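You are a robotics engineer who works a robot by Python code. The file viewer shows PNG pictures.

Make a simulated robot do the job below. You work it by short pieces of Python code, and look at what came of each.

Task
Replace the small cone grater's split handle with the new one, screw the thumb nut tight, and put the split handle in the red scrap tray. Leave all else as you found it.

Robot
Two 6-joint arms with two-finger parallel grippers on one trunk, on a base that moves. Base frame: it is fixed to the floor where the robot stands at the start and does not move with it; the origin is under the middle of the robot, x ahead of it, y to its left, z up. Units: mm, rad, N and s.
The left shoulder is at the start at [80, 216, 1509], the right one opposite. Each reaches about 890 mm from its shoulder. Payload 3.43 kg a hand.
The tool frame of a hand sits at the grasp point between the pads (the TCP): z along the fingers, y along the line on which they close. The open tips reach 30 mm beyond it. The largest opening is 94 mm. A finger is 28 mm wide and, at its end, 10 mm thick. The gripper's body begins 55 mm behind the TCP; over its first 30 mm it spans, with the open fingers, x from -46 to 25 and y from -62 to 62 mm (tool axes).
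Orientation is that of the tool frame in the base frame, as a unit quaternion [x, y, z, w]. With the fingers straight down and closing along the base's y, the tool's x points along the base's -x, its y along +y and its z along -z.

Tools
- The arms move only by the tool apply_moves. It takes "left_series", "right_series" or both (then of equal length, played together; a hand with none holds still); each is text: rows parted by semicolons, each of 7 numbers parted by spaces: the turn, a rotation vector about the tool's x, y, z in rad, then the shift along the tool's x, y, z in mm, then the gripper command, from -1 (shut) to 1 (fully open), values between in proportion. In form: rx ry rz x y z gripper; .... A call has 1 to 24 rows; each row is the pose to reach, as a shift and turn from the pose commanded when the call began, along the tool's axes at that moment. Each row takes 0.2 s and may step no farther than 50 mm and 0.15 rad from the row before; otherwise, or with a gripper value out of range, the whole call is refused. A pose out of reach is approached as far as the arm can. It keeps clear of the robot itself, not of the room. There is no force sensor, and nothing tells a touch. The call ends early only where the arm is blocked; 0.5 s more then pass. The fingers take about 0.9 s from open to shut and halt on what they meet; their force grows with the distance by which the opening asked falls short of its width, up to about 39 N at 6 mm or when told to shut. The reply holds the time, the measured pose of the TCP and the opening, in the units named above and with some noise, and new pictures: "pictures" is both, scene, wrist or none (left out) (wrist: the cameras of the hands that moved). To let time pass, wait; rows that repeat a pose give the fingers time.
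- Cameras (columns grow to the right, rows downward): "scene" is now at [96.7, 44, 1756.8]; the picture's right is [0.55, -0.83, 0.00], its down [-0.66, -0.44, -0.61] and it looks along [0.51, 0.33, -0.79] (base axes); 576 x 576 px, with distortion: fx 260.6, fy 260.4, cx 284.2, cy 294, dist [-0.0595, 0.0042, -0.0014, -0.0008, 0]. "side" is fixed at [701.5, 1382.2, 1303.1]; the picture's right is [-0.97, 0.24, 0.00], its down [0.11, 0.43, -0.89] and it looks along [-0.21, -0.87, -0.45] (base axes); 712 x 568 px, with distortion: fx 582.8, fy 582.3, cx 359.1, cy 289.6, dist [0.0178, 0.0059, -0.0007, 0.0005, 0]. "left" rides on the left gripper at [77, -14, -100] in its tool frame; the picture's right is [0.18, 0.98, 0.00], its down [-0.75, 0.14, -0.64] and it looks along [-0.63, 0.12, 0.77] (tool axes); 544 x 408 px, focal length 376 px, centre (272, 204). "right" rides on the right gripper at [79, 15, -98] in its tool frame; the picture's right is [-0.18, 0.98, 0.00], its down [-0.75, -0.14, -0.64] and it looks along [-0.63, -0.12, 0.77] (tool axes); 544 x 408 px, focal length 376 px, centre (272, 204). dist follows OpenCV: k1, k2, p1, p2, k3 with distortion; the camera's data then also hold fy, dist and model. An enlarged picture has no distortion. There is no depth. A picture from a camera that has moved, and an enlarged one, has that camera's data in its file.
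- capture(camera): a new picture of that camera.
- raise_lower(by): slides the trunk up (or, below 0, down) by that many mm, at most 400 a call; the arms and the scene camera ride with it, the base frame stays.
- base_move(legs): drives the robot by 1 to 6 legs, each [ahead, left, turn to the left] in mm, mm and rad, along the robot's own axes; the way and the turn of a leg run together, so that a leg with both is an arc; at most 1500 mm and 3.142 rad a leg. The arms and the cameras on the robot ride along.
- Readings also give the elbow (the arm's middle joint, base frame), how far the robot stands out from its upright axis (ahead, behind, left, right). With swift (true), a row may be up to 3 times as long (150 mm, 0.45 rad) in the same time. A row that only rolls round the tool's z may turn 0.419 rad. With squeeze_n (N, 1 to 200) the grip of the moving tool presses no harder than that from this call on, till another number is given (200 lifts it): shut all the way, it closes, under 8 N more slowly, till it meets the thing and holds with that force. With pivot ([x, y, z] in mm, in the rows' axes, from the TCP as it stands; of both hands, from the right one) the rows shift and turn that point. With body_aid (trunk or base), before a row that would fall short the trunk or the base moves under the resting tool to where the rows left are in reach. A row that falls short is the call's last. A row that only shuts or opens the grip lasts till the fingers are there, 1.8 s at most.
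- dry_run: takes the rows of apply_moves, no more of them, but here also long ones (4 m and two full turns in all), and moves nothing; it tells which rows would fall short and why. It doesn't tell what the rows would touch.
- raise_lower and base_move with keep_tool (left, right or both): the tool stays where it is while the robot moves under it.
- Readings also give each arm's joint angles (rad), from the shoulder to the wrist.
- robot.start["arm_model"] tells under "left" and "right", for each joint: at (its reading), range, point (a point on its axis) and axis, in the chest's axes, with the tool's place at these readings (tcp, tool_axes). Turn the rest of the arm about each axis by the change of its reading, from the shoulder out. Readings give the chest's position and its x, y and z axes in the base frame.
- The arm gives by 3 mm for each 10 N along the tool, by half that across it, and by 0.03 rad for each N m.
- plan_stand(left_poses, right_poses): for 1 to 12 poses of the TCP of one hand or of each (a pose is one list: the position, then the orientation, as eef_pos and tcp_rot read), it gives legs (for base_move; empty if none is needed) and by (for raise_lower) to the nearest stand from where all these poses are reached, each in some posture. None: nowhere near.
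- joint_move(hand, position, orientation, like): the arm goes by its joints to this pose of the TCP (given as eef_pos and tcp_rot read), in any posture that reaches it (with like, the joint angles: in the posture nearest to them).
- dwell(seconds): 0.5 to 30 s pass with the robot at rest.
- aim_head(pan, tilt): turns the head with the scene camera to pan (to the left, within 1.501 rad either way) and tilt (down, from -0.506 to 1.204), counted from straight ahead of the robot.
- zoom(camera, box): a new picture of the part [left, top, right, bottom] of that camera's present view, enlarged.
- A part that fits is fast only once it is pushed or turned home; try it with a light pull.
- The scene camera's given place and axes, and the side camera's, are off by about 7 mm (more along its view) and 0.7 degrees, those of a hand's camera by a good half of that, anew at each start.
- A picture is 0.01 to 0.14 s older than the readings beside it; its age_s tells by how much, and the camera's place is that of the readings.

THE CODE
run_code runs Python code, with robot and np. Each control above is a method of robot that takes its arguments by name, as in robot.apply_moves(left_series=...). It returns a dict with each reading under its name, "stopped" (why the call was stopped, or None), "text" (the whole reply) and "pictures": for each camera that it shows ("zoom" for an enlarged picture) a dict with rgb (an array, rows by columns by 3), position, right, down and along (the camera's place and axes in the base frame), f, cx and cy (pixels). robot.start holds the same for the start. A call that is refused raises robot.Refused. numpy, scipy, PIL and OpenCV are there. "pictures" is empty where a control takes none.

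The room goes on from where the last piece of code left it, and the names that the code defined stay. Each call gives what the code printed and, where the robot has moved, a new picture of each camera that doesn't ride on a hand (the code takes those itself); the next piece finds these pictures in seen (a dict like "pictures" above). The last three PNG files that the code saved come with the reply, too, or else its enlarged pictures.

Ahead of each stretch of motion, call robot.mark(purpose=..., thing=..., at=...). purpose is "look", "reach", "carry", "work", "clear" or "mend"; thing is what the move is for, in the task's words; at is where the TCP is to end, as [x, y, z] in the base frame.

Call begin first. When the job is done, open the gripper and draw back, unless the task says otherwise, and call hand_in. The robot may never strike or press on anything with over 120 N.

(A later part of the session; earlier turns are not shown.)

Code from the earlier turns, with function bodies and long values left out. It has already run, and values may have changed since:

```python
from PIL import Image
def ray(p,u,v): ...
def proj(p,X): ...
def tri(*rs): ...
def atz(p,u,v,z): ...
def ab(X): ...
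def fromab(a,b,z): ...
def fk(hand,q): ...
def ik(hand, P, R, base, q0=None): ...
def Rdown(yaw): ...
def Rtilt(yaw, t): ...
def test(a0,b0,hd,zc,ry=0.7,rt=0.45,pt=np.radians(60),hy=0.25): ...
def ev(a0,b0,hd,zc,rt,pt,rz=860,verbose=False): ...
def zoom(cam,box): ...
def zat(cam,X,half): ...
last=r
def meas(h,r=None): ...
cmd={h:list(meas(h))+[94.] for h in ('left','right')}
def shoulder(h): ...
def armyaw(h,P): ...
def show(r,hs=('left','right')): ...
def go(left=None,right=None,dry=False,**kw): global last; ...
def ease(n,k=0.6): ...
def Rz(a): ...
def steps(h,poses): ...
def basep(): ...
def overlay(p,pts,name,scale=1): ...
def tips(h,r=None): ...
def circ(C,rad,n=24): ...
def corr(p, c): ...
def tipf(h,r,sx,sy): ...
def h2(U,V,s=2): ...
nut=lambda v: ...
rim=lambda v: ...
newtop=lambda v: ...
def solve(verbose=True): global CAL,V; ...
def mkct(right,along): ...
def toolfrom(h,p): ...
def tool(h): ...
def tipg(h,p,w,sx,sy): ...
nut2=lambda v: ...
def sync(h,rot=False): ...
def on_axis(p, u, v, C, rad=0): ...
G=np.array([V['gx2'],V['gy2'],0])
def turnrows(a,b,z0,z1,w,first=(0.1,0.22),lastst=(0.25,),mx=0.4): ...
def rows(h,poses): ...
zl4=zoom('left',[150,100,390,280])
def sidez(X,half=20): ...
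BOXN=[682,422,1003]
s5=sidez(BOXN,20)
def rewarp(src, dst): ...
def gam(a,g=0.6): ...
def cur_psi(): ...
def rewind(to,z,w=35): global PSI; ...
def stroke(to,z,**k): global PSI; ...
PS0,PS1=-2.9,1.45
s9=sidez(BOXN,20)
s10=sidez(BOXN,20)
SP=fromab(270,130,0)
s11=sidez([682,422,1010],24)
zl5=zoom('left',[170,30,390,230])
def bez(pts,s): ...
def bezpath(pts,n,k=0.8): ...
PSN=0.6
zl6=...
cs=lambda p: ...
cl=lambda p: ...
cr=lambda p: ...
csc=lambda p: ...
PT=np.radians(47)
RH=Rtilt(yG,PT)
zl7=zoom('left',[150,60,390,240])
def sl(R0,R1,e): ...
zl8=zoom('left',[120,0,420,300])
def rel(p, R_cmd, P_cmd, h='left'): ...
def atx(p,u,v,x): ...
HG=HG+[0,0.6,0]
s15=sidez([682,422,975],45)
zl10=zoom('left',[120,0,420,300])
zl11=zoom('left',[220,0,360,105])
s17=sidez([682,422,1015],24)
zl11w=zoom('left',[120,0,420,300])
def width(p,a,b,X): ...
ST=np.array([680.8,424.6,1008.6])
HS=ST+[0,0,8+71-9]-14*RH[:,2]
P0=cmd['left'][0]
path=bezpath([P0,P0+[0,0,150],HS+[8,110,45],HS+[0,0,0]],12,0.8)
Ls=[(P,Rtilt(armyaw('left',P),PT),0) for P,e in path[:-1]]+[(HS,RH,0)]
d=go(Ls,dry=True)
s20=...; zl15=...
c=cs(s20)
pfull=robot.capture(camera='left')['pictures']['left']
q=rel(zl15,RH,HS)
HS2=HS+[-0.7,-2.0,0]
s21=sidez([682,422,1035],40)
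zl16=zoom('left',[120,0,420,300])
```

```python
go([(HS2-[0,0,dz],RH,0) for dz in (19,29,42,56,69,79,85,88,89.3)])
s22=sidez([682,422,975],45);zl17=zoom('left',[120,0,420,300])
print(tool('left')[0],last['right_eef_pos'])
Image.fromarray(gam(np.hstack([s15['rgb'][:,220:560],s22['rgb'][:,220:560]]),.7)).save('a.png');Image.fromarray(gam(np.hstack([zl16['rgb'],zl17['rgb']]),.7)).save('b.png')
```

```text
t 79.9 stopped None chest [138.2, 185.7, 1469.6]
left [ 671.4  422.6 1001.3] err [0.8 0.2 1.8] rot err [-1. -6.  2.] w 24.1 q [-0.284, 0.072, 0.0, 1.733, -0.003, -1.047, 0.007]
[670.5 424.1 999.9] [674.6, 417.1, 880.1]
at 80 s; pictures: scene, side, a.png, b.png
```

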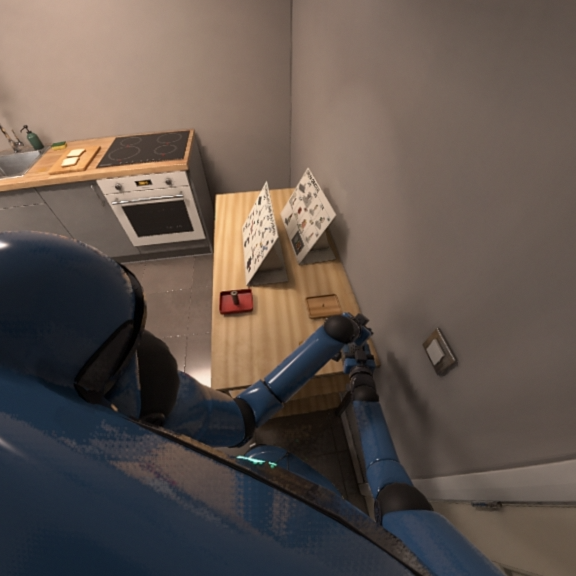

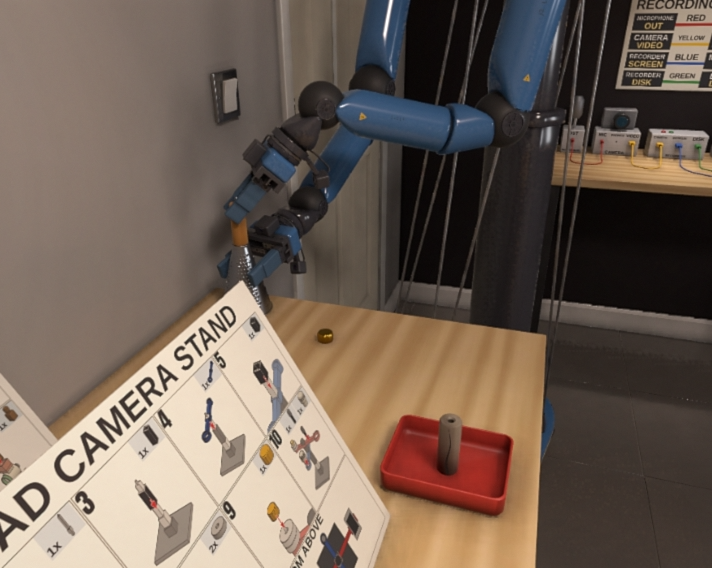

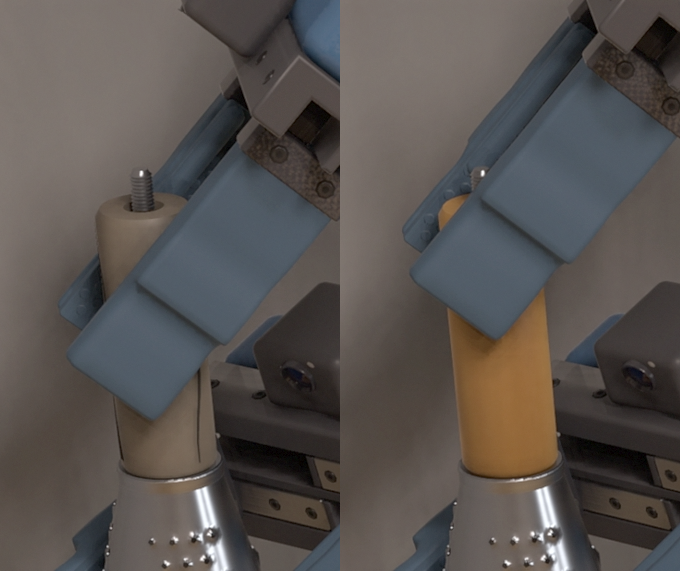

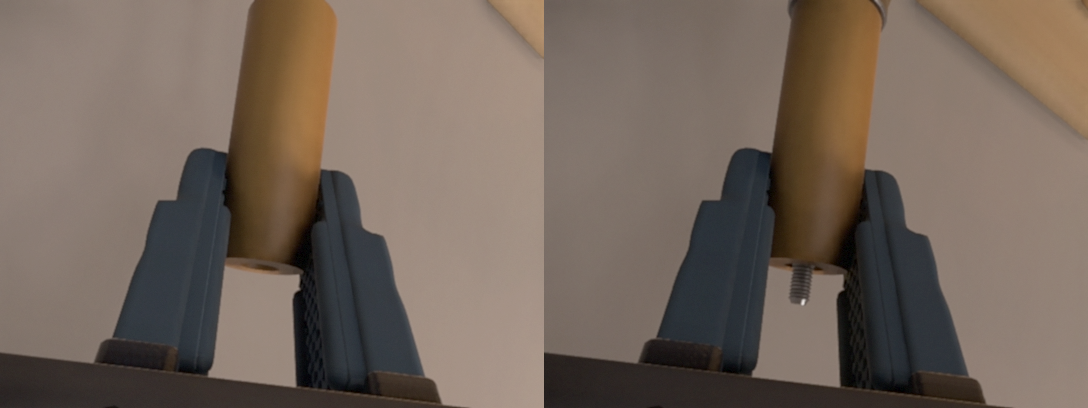

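```python
Ph=cmd['left'][0].copy()
robot.mark(purpose='clear',thing='new handle',at=(Ph-40*RH[:,2]).tolist())
go([(Ph,RH,46)])
PN=np.array([SP[0],SP[1],832.0])
pre=Ph-34*RH[:,2]
Ls=[(Ph-dd*RH[:,2],RH,46) for dd in (12,34)]
path=bezpath([pre,Ph-95*RH[:,2]+[0,14,0],PN+[0,0,170],PN+[0,0,10]],11,0.55)
Ls+=[(P,sl(RH,Rdown(PSN),(e-0.1)/0.78),46-4*e) for P,e in path]+[(PN+[0,0,2.5],Rdown(PSN),40),(PN,Rdown(PSN),38)]
print(steps('left',Ls));print([np.round(l[0]).tolist() for l in Ls])
d=go(Ls,dry=True)
if 'short' not in d['text']:
    robot.mark(purpose='reach',thing='thumb nut',at=PN.tolist())
    go(Ls)
    s23=sidez([SP[0],SP[1],808],26);zl18=zoom('left',[150,60,390,240]);s24=sidez([682,422,1010],24)
    Image.fromarray(gam(np.hstack([zl7['rgb'],zl18['rgb']]),.7)).save('a.png');Image.fromarray(gam(s23['rgb'],.7)).save('b.png');Image.fromarray(gam(s24['rgb'],.7)).save('c.png')
```

```text
t 80.6 stopped None chest [138.1, 185.9, 1469.6]
left [670.5 422.6 999.1] err [-0.1  0.2 -0.4] rot err [ 4. -1. -0.] w 45.9 q [-0.288, 0.073, 0.0, 1.73, -0.01, -1.054, 0.009]
(np.float64(35.38104760481398), 0.1439172745369657)
[[662.0, 422.0, 1008.0], [647.0, 422.0, 1024.0], [637.0, 428.0, 1034.0], [622.0, 443.0, 1038.0], [607.0, 465.0, 1032.0], [594.0, 490.0, 1017.0], [583.0, 513.0, 995.0], [575.0, 533.0, 967.0], [569.0, 548.0, 936.0], [566.0, 558.0, 906.0], [564.0, 563.0, 879.0], [564.0, 565.0, 857.0], [563.0, 565.0, 842.0], [563.0, 565.0, 834.0], [563.0, 565.0, 832.0]]
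every row is in reach
t 84.2 stopped None chest [138.2, 185.9, 1469.6]
left [562.2 565.5 831.5] err [-1.2  0.1 -0.5] rot err [ 1.  4. -1.] w 38.1 q [0.049, 0.279, 0.0, 1.103, -0.002, -1.388, 0.251]
at 84 s; pictures: scene, side, a.png, b.png, c.png
```

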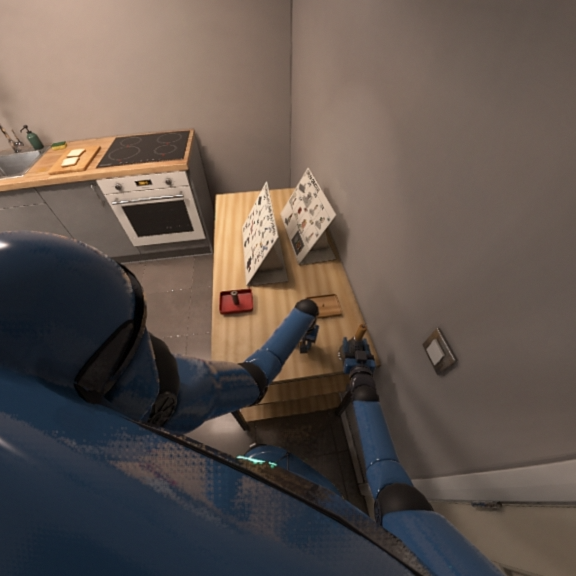

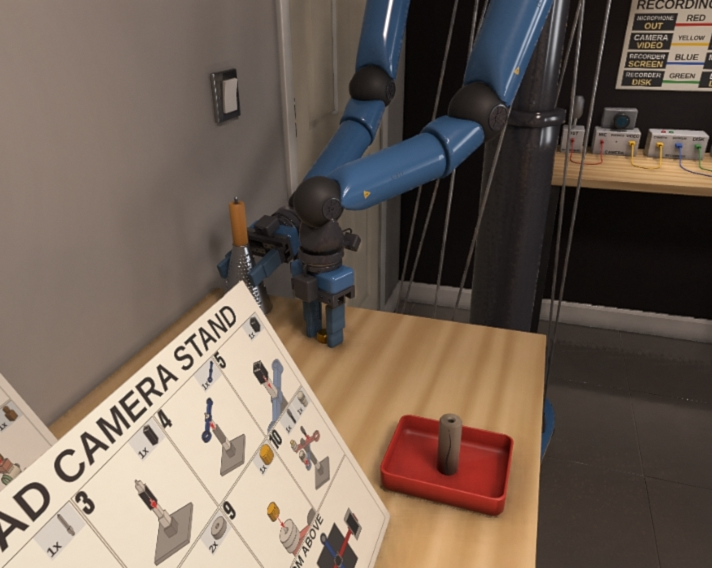

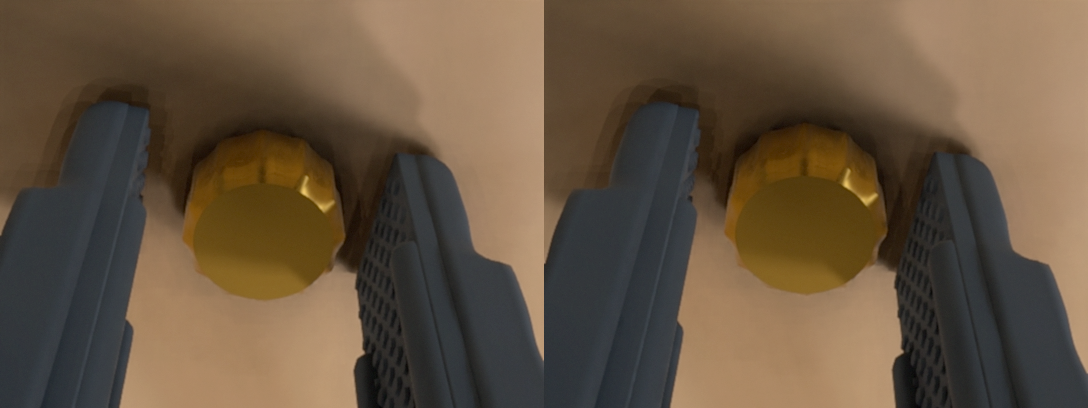

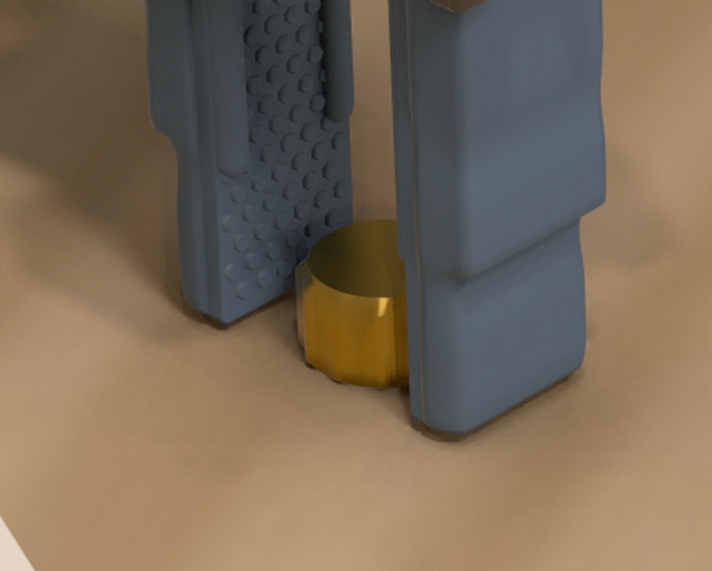

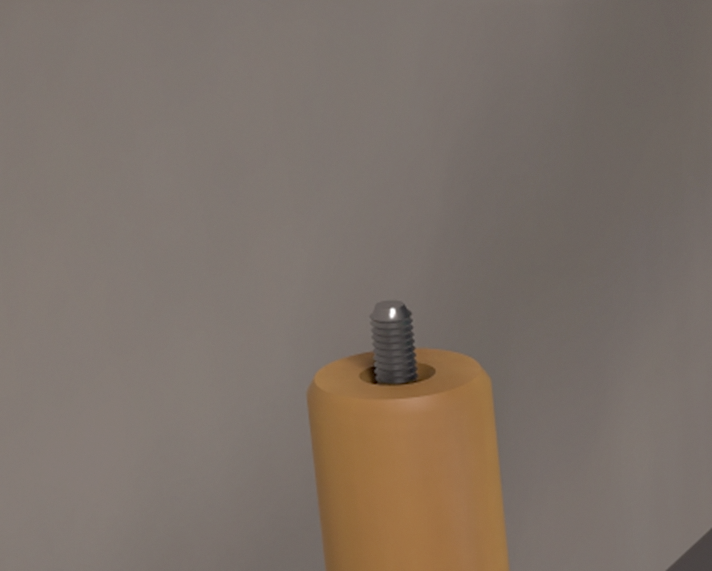

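```python
def intool(p,u,v,zt):
    q=rel(p,np.eye(3),np.zeros(3));return atz(q,u,v,zt)
for n,p,uv in [('now',zl18,(261,234.5)),('zl7',zl7,(263,241)),('zl6',zl6,(259,237)),('zl4',zl4,(261,151)),('zl5',zl5,(241,274))]:
    print(n,intool(p,*uv,17.0))
print('stud',on_axis(cs(s24),390,304,G))
```

```text
now [ 1.7  0.1 17. ]
zl7 [ 0.5  0.6 17. ]
zl6 [ 1.2 -0.2 17. ]
zl4 [ 0.3  0.3 17. ]
zl5 [ 1.3 -0.  17. ]
stud [ 680.   424.2 1008.6]
at 84 s; pictures: none, as the robot has not moved
```

```python
PN2=PN+1.4*Rdown(PSN)[:,0]
go([(PN2,Rdown(PSN),32),(PN2,Rdown(PSN),0)])
G=np.array([680.4,423.3,0])
P1=np.array([*G[:2],1056.])
path=bezpath([PN2,PN2+[0,0,150],[622,497,1058],P1],11,0.85)
Ls=[(P,Rdown(PSN+(PS1-PSN)*e),0) for P,e in path]
print(steps('left',Ls));print([np.round(l[0]).tolist() for l in Ls])
d=go(Ls,dry=True)
if 'short' not in d['text']:
    robot.mark(purpose='carry',thing='thumb nut onto the stud',at=[*G[:2],1035])
    go(Ls);PSI=PS1
    s25=sidez([682,422,1010],24);zl19=zoom('left',[200,70,340,175]);zl19w=zoom('left',[170,30,390,230])
    Image.fromarray(gam(s25['rgb'],.7)).save('a.png');Image.fromarray(gam(np.hstack([zl5['rgb'],zl19w['rgb']]),.6)).save('b.png');Image.fromarray(gam(zl19['rgb'],.6)).save('c.png')
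    print(tool('left')[0])
```

```text
t 84.9 stopped None chest [138.2, 185.9, 1469.6]
left [561.8 565.2 830.9] err [-0.5  0.5 -1.1] rot err [ 1.  4. -1.] w 26.0 q [0.051, 0.274, 0.0, 1.112, -0.002, -1.389, 0.25]
(np.float64(43.72344994661684), 0.11441337974335765)
[[562.0, 565.0, 842.0], [563.0, 564.0, 863.0], [566.0, 561.0, 893.0], [572.0, 553.0, 929.0], [584.0, 540.0, 967.0], [600.0, 520.0, 1003.0], [621.0, 496.0, 1030.0], [643.0, 470.0, 1046.0], [661.0, 447.0, 1054.0], [674.0, 431.0, 1056.0], [680.0, 423.0, 1056.0]]
every row is in reach
t 87.6 stopped None chest [138.3, 185.9, 1469.6]
left [ 680.1  421.8 1054.7] err [-0.3 -1.5 -1.3] rot err [-2. -4.  3.] w 26.0 q [-0.284, 0.546, 0.0, 1.395, 0.002, -1.939, 1.44]
[ 680.4  423.5 1054.9]
at 88 s; pictures: scene, side, a.png, b.png, c.png
```

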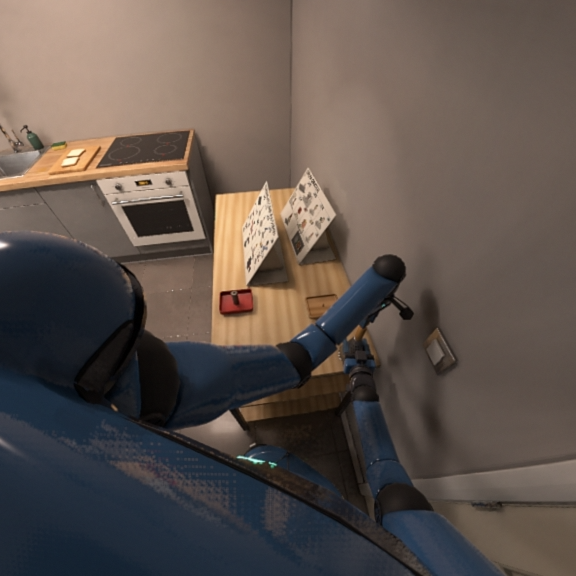

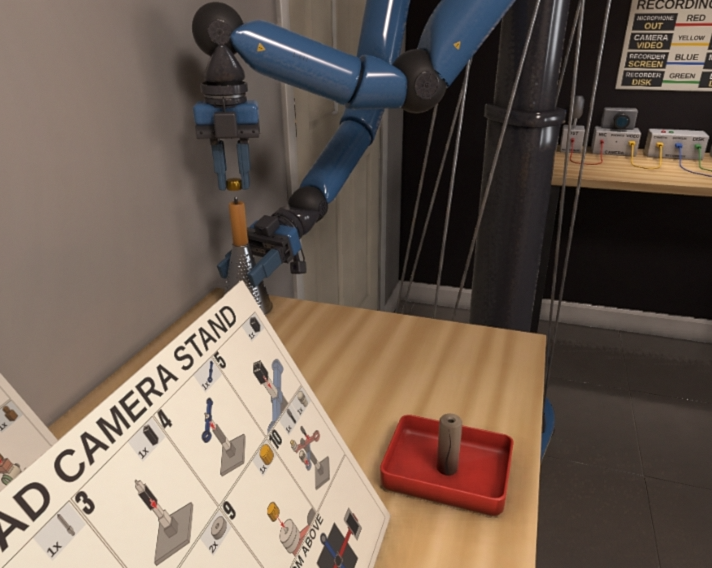

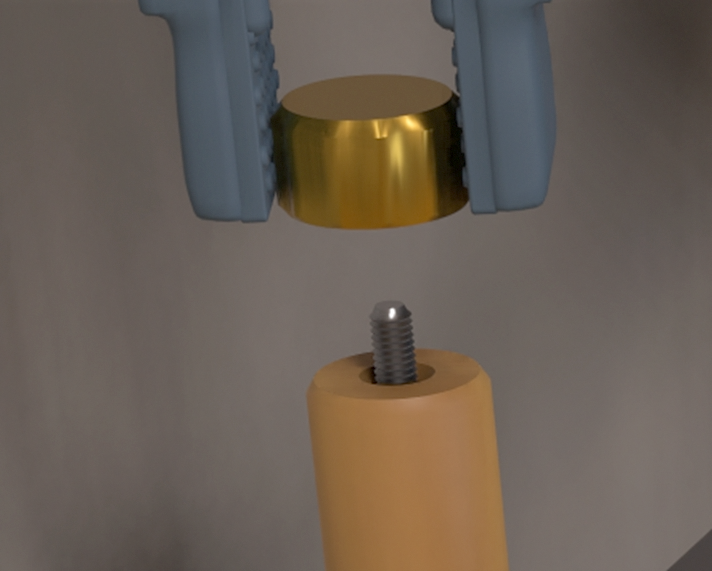

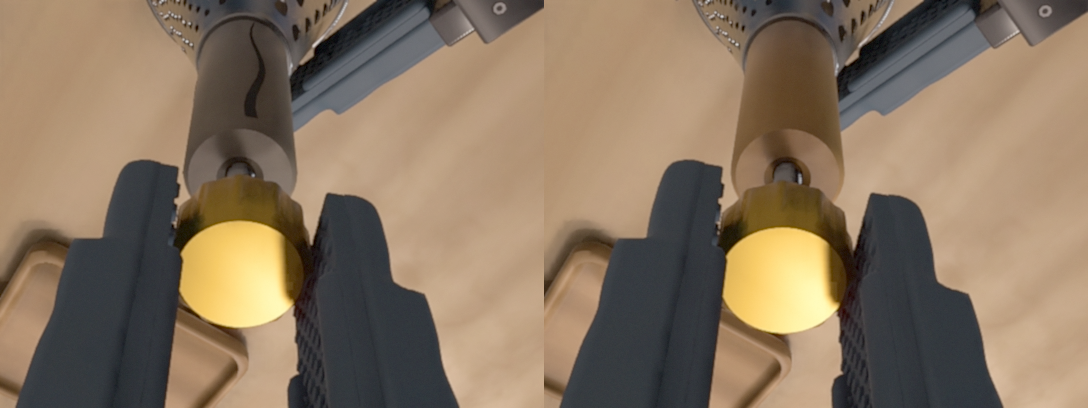

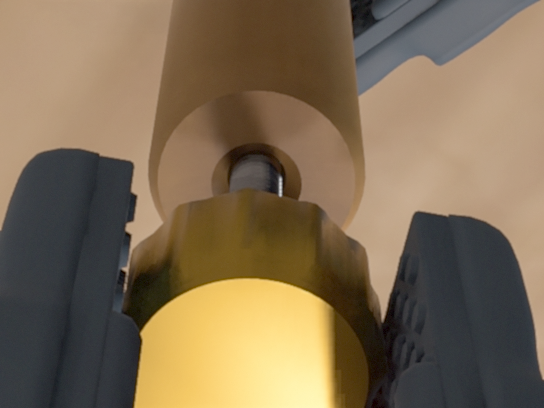

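```python
c=cs(s25)
nt=on_axis(c,366,97.5,G);st=on_axis(c,390,304,G);ht=on_axis(c,397,374,G)
print('side: nut top',nt,'stud',st,'handle top',ht)
q=rel(zl19,Rdown(PS1),P1);qw=rel(zl19w,Rdown(PS1),P1)
ntw=atz(qw,240,280,1056-17.0);htw=atz(q,256.5,183,1056-17.0-(nt[2]-ht[2]))
print('wrist: nut top',ntw,'handle top',htw)
c=cs(s11);nt0=on_axis(c,370.5,103,G);ht0=on_axis(c,394,375,G);q=rel(zl5,Rdown(PS1),P1)
print('before: ',nt0,ht0,atz(q,241,274,1039),atz(q,240,175,1039-(nt0[2]-ht0[2])))
```

```text
side: nut top [ 680.4  423.3 1037.8] stud [ 680.   423.3 1008.3] handle top [680.  423.3 998.1]
wrist: nut top [ 680.4  423.3 1039. ] handle top [680.2 422.9 999.3]
before:  [ 679.9  423.3 1037. ] [680.4 423.3 998. ] [ 680.2  422.  1039. ] [ 681.  422. 1000.]
at 88 s; pictures: none, as the robot has not moved
```

```python
G=np.array([680.1,423.0,0])
go([(np.array([*G[:2],z]),Rdown(PS1),0) for z in (1051,1044,1039,1036,1034)])
s26=sidez(BOXN,20);zl20=zoom('left',[170,30,390,230])
Image.fromarray(gam(np.hstack([s9['rgb'][:,200:570],s10['rgb'][:,200:570],s26['rgb'][:,200:570]]))).save('a.png')
Image.fromarray(gam(np.hstack([zl19w['rgb'],zl20['rgb']]),.6)).save('b.png')
```

```text
t 88.8 stopped None chest [138.3, 185.7, 1469.6]
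left [ 680.3  421.9 1034.2] err [ 0.2 -1.1  0.2] rot err [-1.  1. -1.] w 26.0 q [-0.286, 0.534, 0.0, 1.347, 0.0, -1.883, 1.438]
at 89 s; pictures: scene, side, a.png, b.png
```

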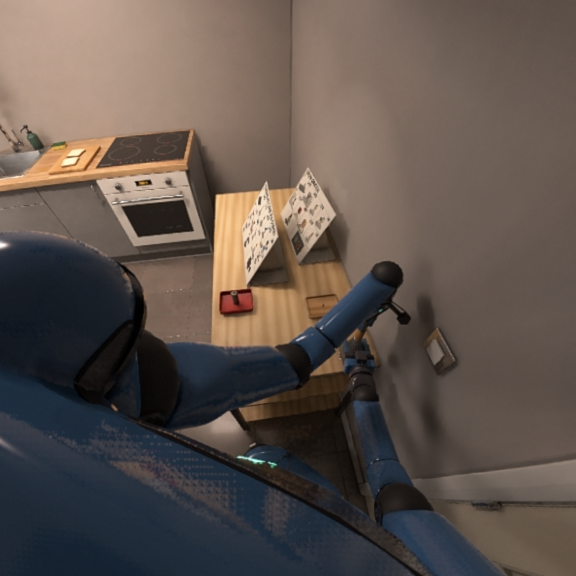

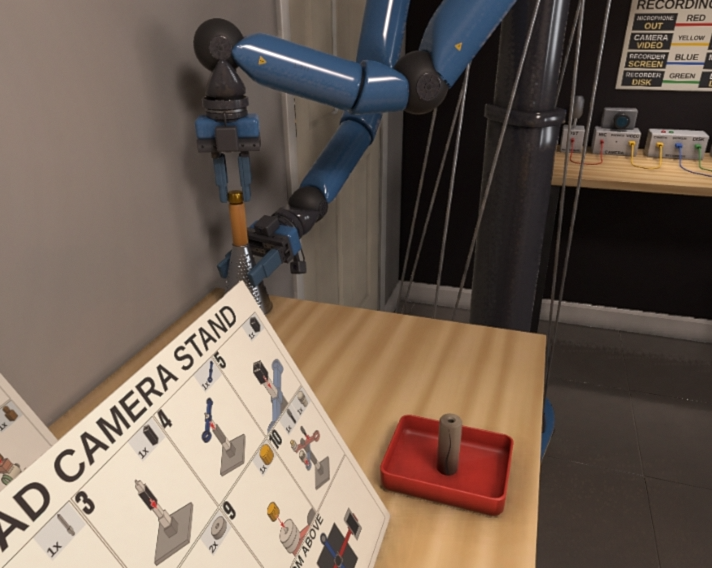

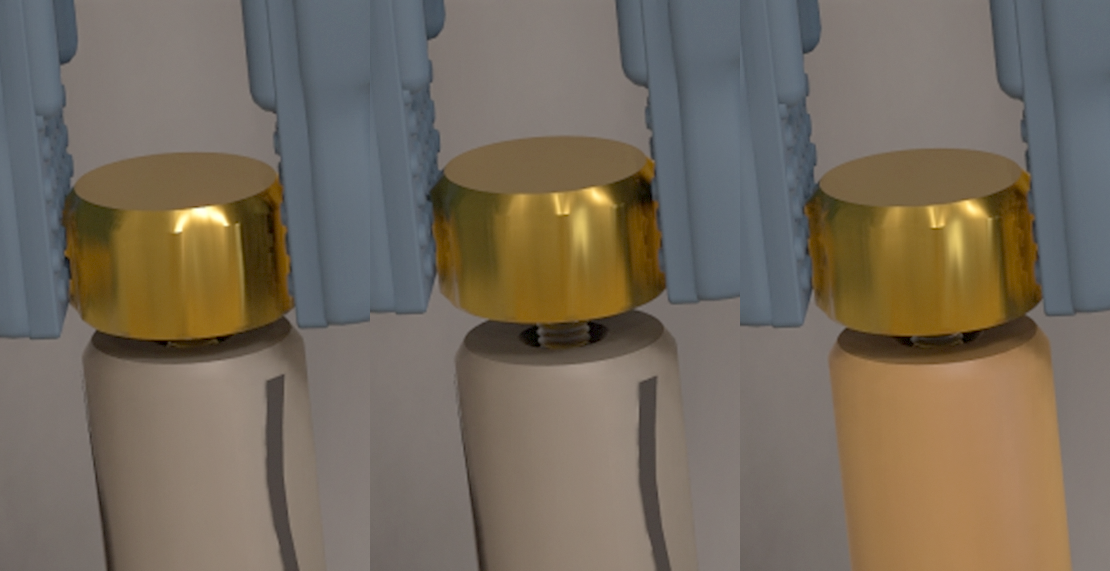

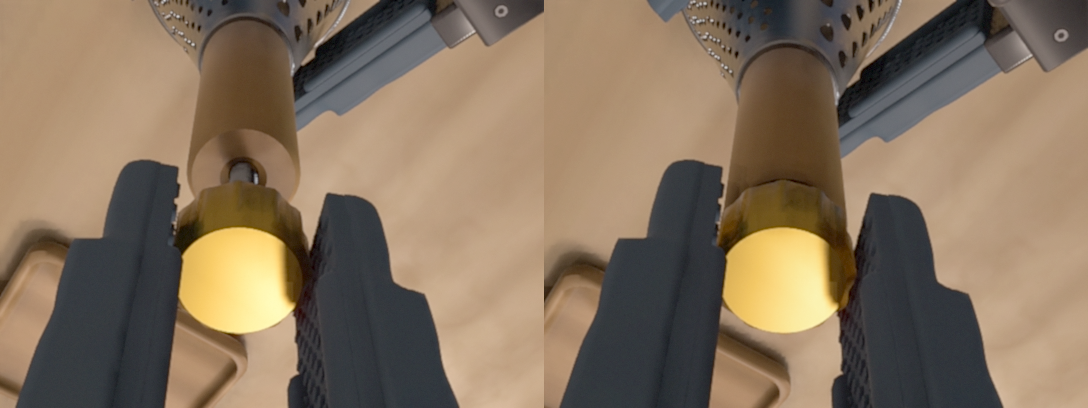

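```python
robot.mark(purpose='work',thing='thumb nut (screw on)',at=[*G[:2],1032.4])
stroke(PS0,1032.4,first=(0.15,0.28))
s27=sidez(BOXN,20);zl21=zoom('left',[170,30,390,230])
Image.fromarray(gam(np.hstack([s26['rgb'][:,200:570],s27['rgb'][:,200:570]]))).save('a.png')
Image.fromarray(gam(np.hstack([zl20['rgb'],zl21['rgb']]),.6)).save('b.png')
```

```text
t 91.8 stopped None chest [138.0, 185.6, 1469.6]
left [ 680.8  421.9 1033.7] err [ 0.7 -1.1  1.3] rot err [-4. -2.  1.] w 26.0 q [-0.283, 0.534, 0.0, 1.346, 0.003, -1.878, -2.915]
at 92 s; pictures: scene, side, a.png, b.png
```

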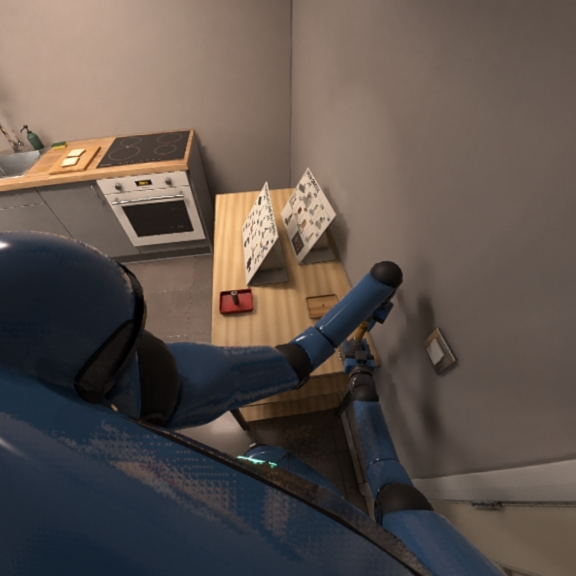

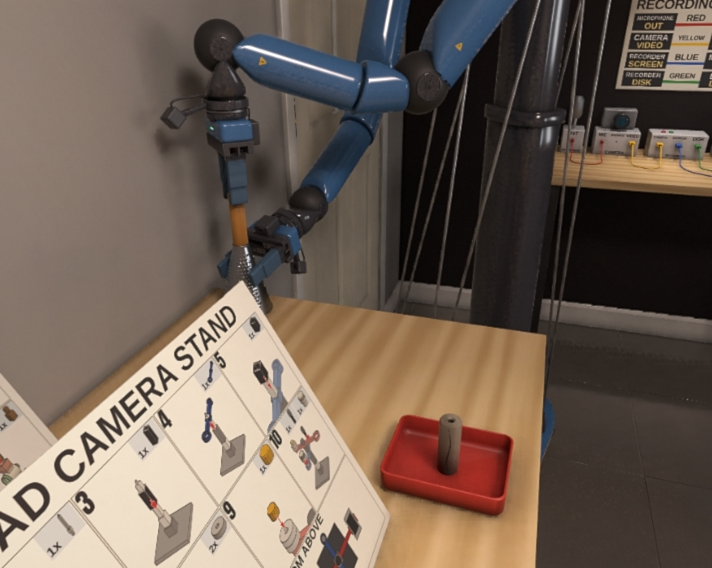

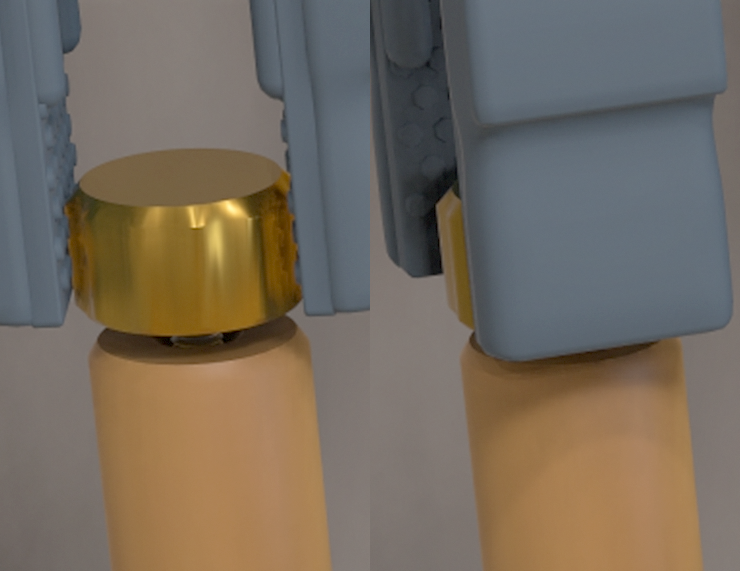

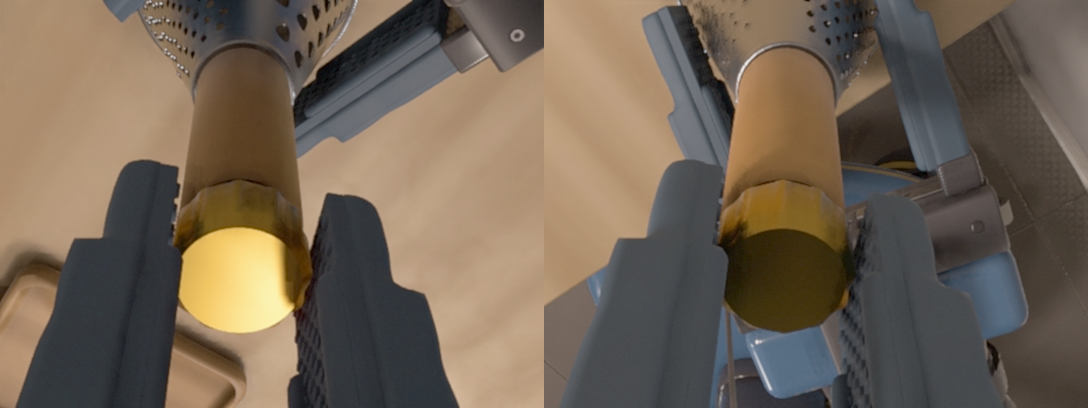

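```python
robot.mark(purpose='work',thing='thumb nut (screw on)',at=[*G[:2],1031.8])
rewind(PS1,1033.4)
s28=sidez(BOXN,20)
Image.fromarray(gam(np.hstack([s26['rgb'][:,200:570],s28['rgb'][:,200:570]]))).save('a.png')
```

```text
t 95.9 stopped None chest [138.4, 185.8, 1469.6]
left [ 680.4  422.3 1031.7] err [ 0.3 -0.7 -1.7] rot err [2. 4. 3.] w 25.7 q [-0.284, 0.536, 0.0, 1.344, -0.002, -1.881, 1.44]
at 96 s; pictures: scene, side, a.png
```

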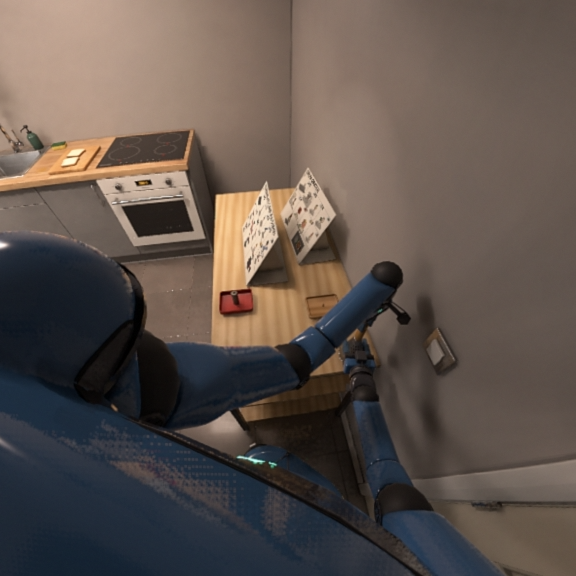

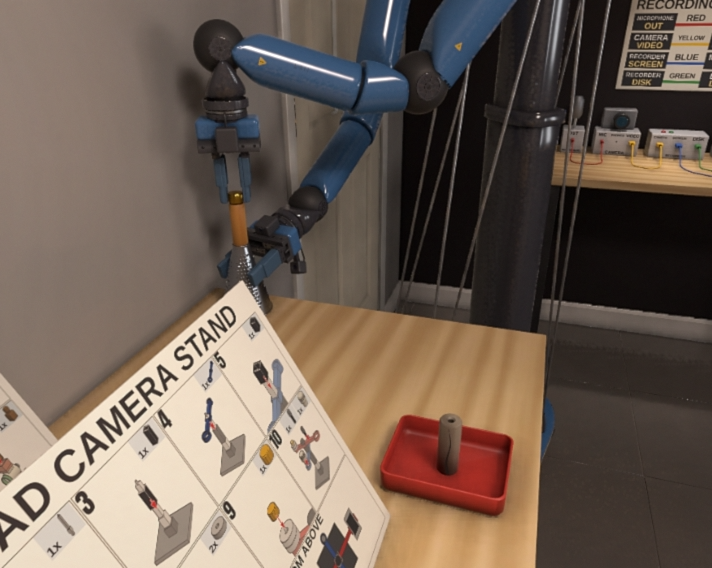

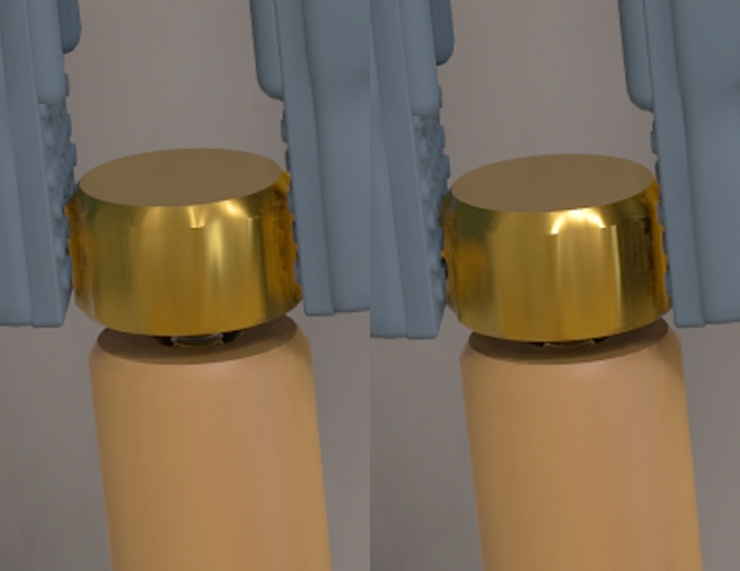

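```python
ims=[s28]
z=1033.4
for k in range(3):
    robot.mark(purpose='work',thing='thumb nut (screw on)',at=[*G[:2],z-1.0])
    r=stroke(PS0,z-1.0,first=(0.25,))
    if r['stopped']: break
    z=z-0.83+(0.4 if k==0 else 0)
    r=rewind(PS1,z)
    if r['stopped']: break
    ims.append(sidez(BOXN,20))
print(z)
Image.fromarray(gam(np.hstack([p['rgb'][:,230:540] for p in ims]))).save('a.png')
```

```text
t 98.7 stopped None chest [138.0, 185.7, 1469.6]
left [ 681.   422.5 1033.2] err [ 0.9 -0.5  0.8] rot err [-2. -0.  1.] w 25.7 q [-0.283, 0.532, 0.0, 1.346, 0.003, -1.876, -2.913]
t 102.6 stopped None chest [138.4, 185.8, 1469.6]
left [ 679.6  423.1 1032.8] err [-0.5  0.1 -0.2] rot err [0. 0. 2.] w 25.6 q [-0.283, 0.532, 0.0, 1.346, 0.0, -1.88, 1.438]
t 105.5 stopped None chest [137.9, 185.5, 1469.6]
left [ 679.2  422.3 1032.4] err [-0.9 -0.7  0.4] rot err [-2. -0. -3.] w 25.6 q [-0.283, 0.532, 0.0, 1.346, 0.002, -1.878, -2.918]
t 109.6 stopped None chest [138.3, 185.8, 1469.6]
left [ 679.7  422.1 1031.7] err [-0.4 -0.9 -0.4] rot err [3. 3. 2.] w 25.7 q [-0.286, 0.534, 0.0, 1.34, -0.002, -1.874, 1.44]
t 113.1 stopped None chest [138.4, 186.0, 1469.6]
left [ 680.   422.4 1031.4] err [-0.1 -0.6  0.3] rot err [-2. -0. -1.] w 25.7 q [-0.284, 0.531, 0.0, 1.342, 0.0, -1.873, -2.913]
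t 117.3 stopped None chest [138.5, 185.8, 1469.6]
left [ 679.8  421.8 1032.3] err [-0.3 -1.2  1. ] rot err [4. 1. 2.] w 25.4 q [-0.286, 0.532, 0.0, 1.344, -0.003, -1.876, 1.442]
1031.3100000000004
at 117 s; pictures: scene, side, a.png
```

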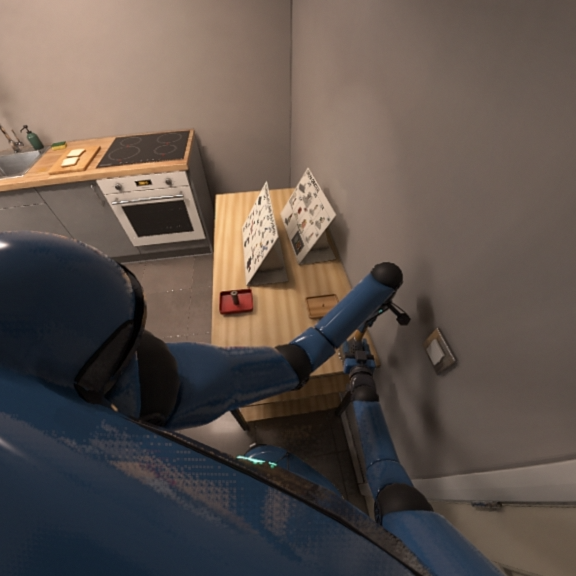

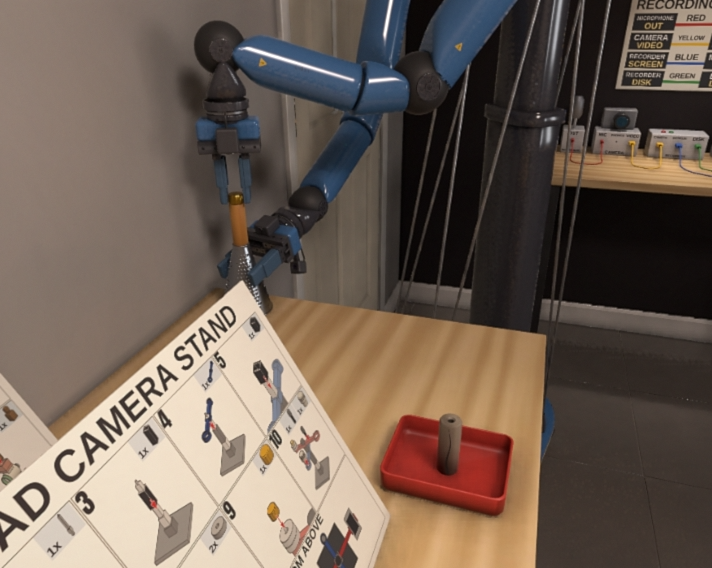

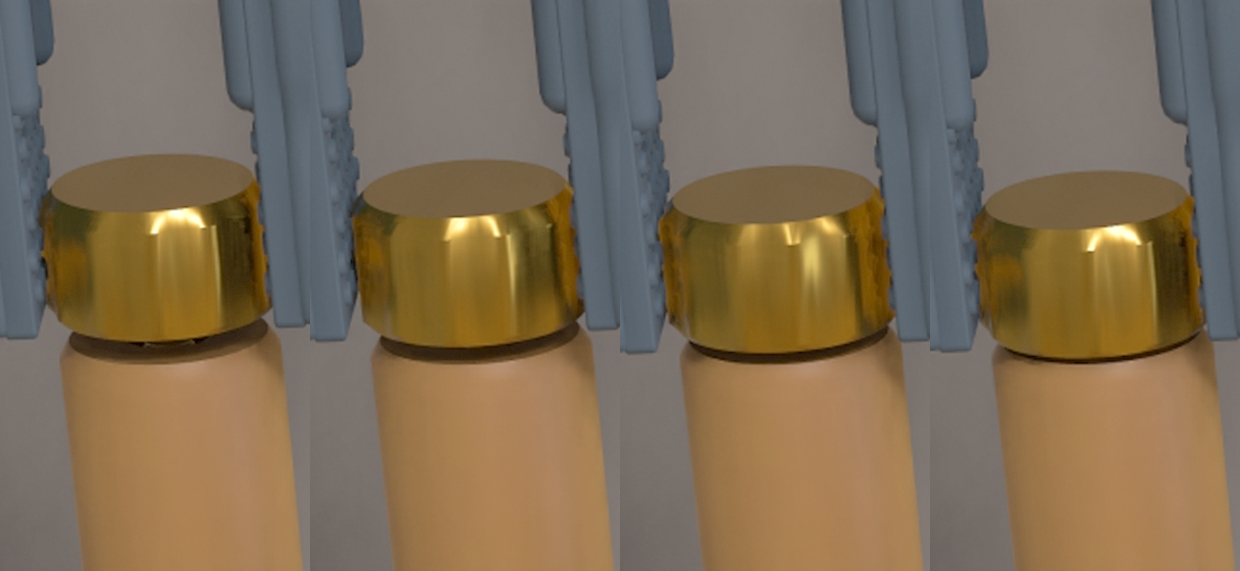

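```python
pr0=robot.capture(camera='right')['pictures']['right']
robot.mark(purpose='work',thing='thumb nut (screw tight)',at=[*G[:2],1029.8])
stroke(PS0,1030.4,first=(0.25,))
rewind(PS1,1030.6)
s30=sidez(BOXN,20);zl22=zoom('left',[190,120,350,240])
stroke(-2.2,1029.9,first=(0.25,),lastst=(0.25,0.15))
s31=sidez(BOXN,20);zl23=zoom('left',[190,120,350,240]);pr1=robot.capture(camera='right')['pictures']['right']
Image.fromarray(gam(np.hstack([s5['rgb'][:,200:570],s30['rgb'][:,200:570],s31['rgb'][:,200:570]]))).save('a.png')
Image.fromarray(gam(np.hstack([zl22['rgb'],zl23['rgb']]),.55)).save('b.png')
Image.fromarray(gam(np.hstack([pr0['rgb'],pr1['rgb']]),.7)).save('c.png')
```

```text
t 120.1 stopped None chest [138.3, 185.9, 1469.6]
left [ 679.8  421.3 1031.1] err [-0.3 -1.7  0.7] rot err [-2. -2. -1.] w 25.6 q [-0.286, 0.529, 0.0, 1.347, 0.0, -1.873, -2.911]
t 124.3 stopped None chest [138.3, 185.8, 1469.6]
left [ 678.4  422.9 1030.8] err [-1.7 -0.1  0.2] rot err [1. 1. 2.] w 25.4 q [-0.286, 0.531, 0.0, 1.342, -0.002, -1.874, 1.442]
t 126.9 stopped None chest [137.9, 186.0, 1469.6]
left [ 679.8  423.1 1030.1] err [-0.3  0.1  0.2] rot err [ 0. -4.  3.] w 25.4 q [-0.286, 0.531, 0.0, 1.342, 0.0, -1.869, -2.21]
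at 127 s; pictures: scene, side, a.png, b.png, c.png
```

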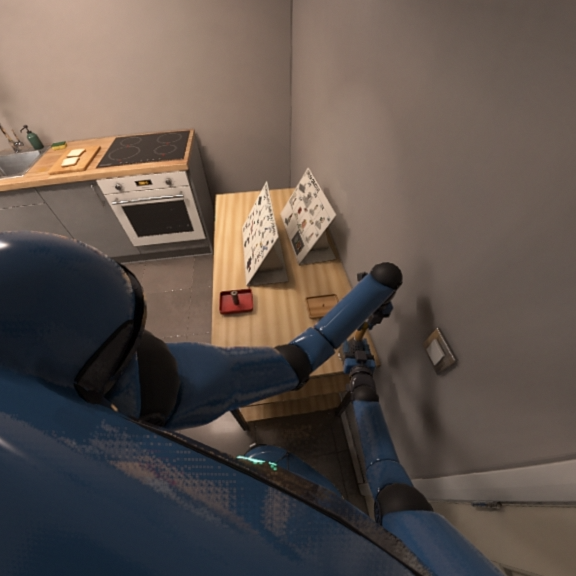

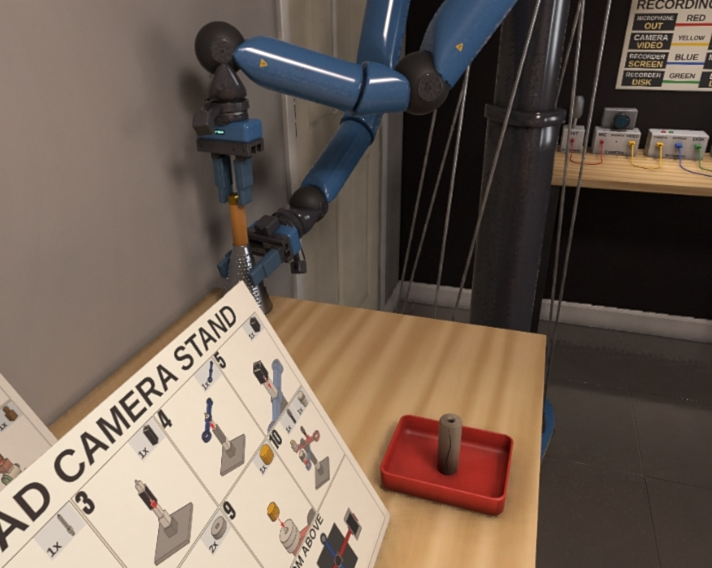

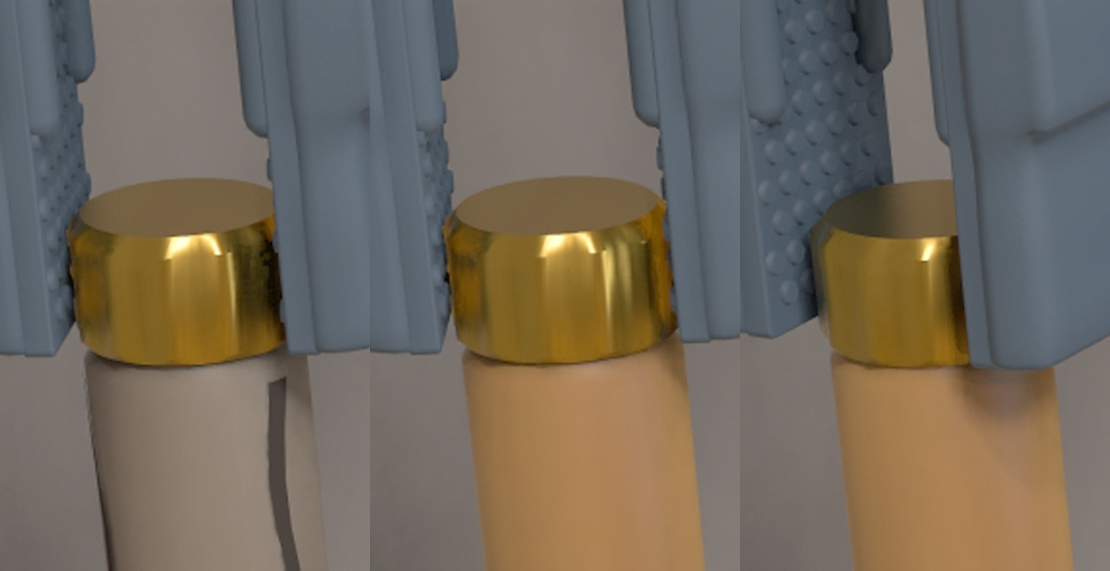

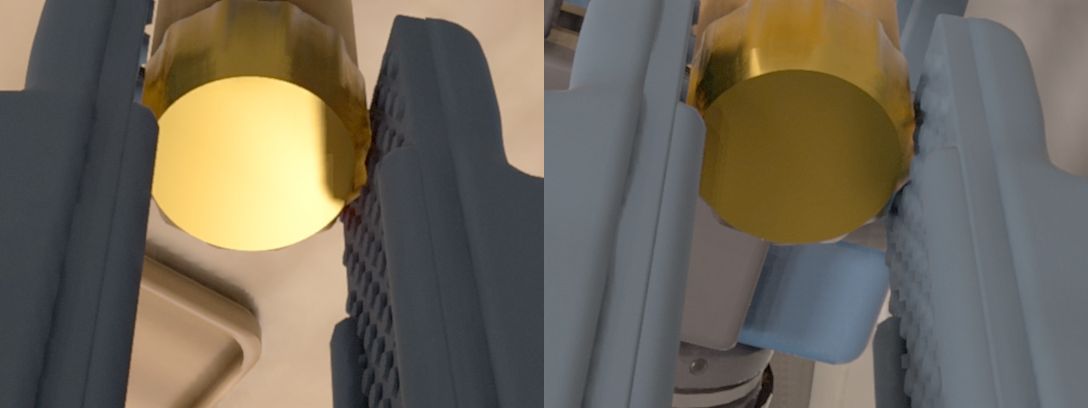

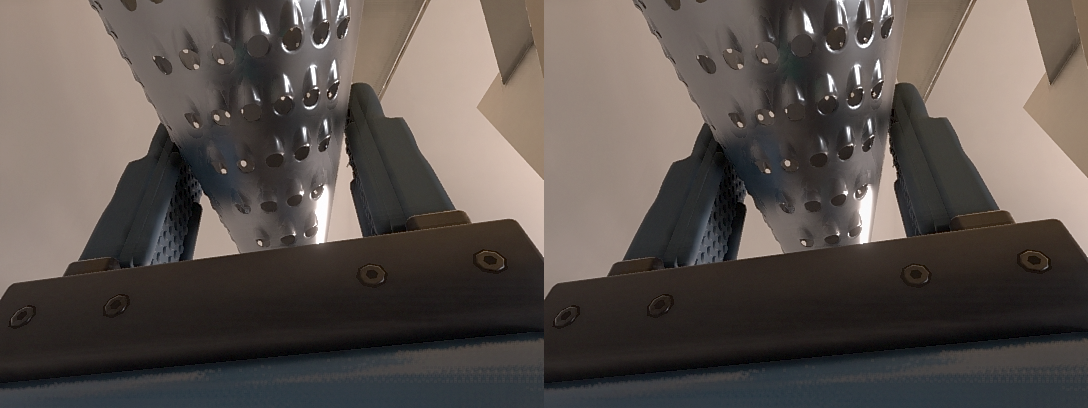

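```python
Pz=cmd['left'][0].copy()
go([(Pz,Rdown(a),0) for a in (-2.32,-2.46,-2.6,-2.72,-2.83,-2.92)]);PSI=-2.92
print(last['right_joint angles'],last['right_eef_pos'],last['right_gripper_width'])
s32=sidez(BOXN,20);zl24=zoom('left',[190,110,350,230]);pr2=robot.capture(camera='right')['pictures']['right']
Image.fromarray(gam(np.hstack([s31['rgb'][:,200:570],s32['rgb'][:,200:570]]))).save('a.png')
Image.fromarray(gam(np.hstack([rewarp(zl23,zl24),zl24['rgb']]),.55)).save('b.png')
Image.fromarray(gam(np.hstack([pr1['rgb'],pr2['rgb']]),.7)).save('c.png')
```

```text
t 128.4 stopped None chest [137.8, 186.0, 1469.6]
left [ 679.6  422.8 1030. ] err [-0.5 -0.2  0.1] rot err [-2. -4.  5.] w 25.4 q [-0.286, 0.531, 0.0, 1.342, 0.0, -1.869, -2.925]
[-0.51, 0.23, 0.0, 0.824, 0.033, 0.241, -0.028] [675.1, 416.2, 880.9] 57.9
at 128 s; pictures: scene, side, a.png, b.png, c.png
```

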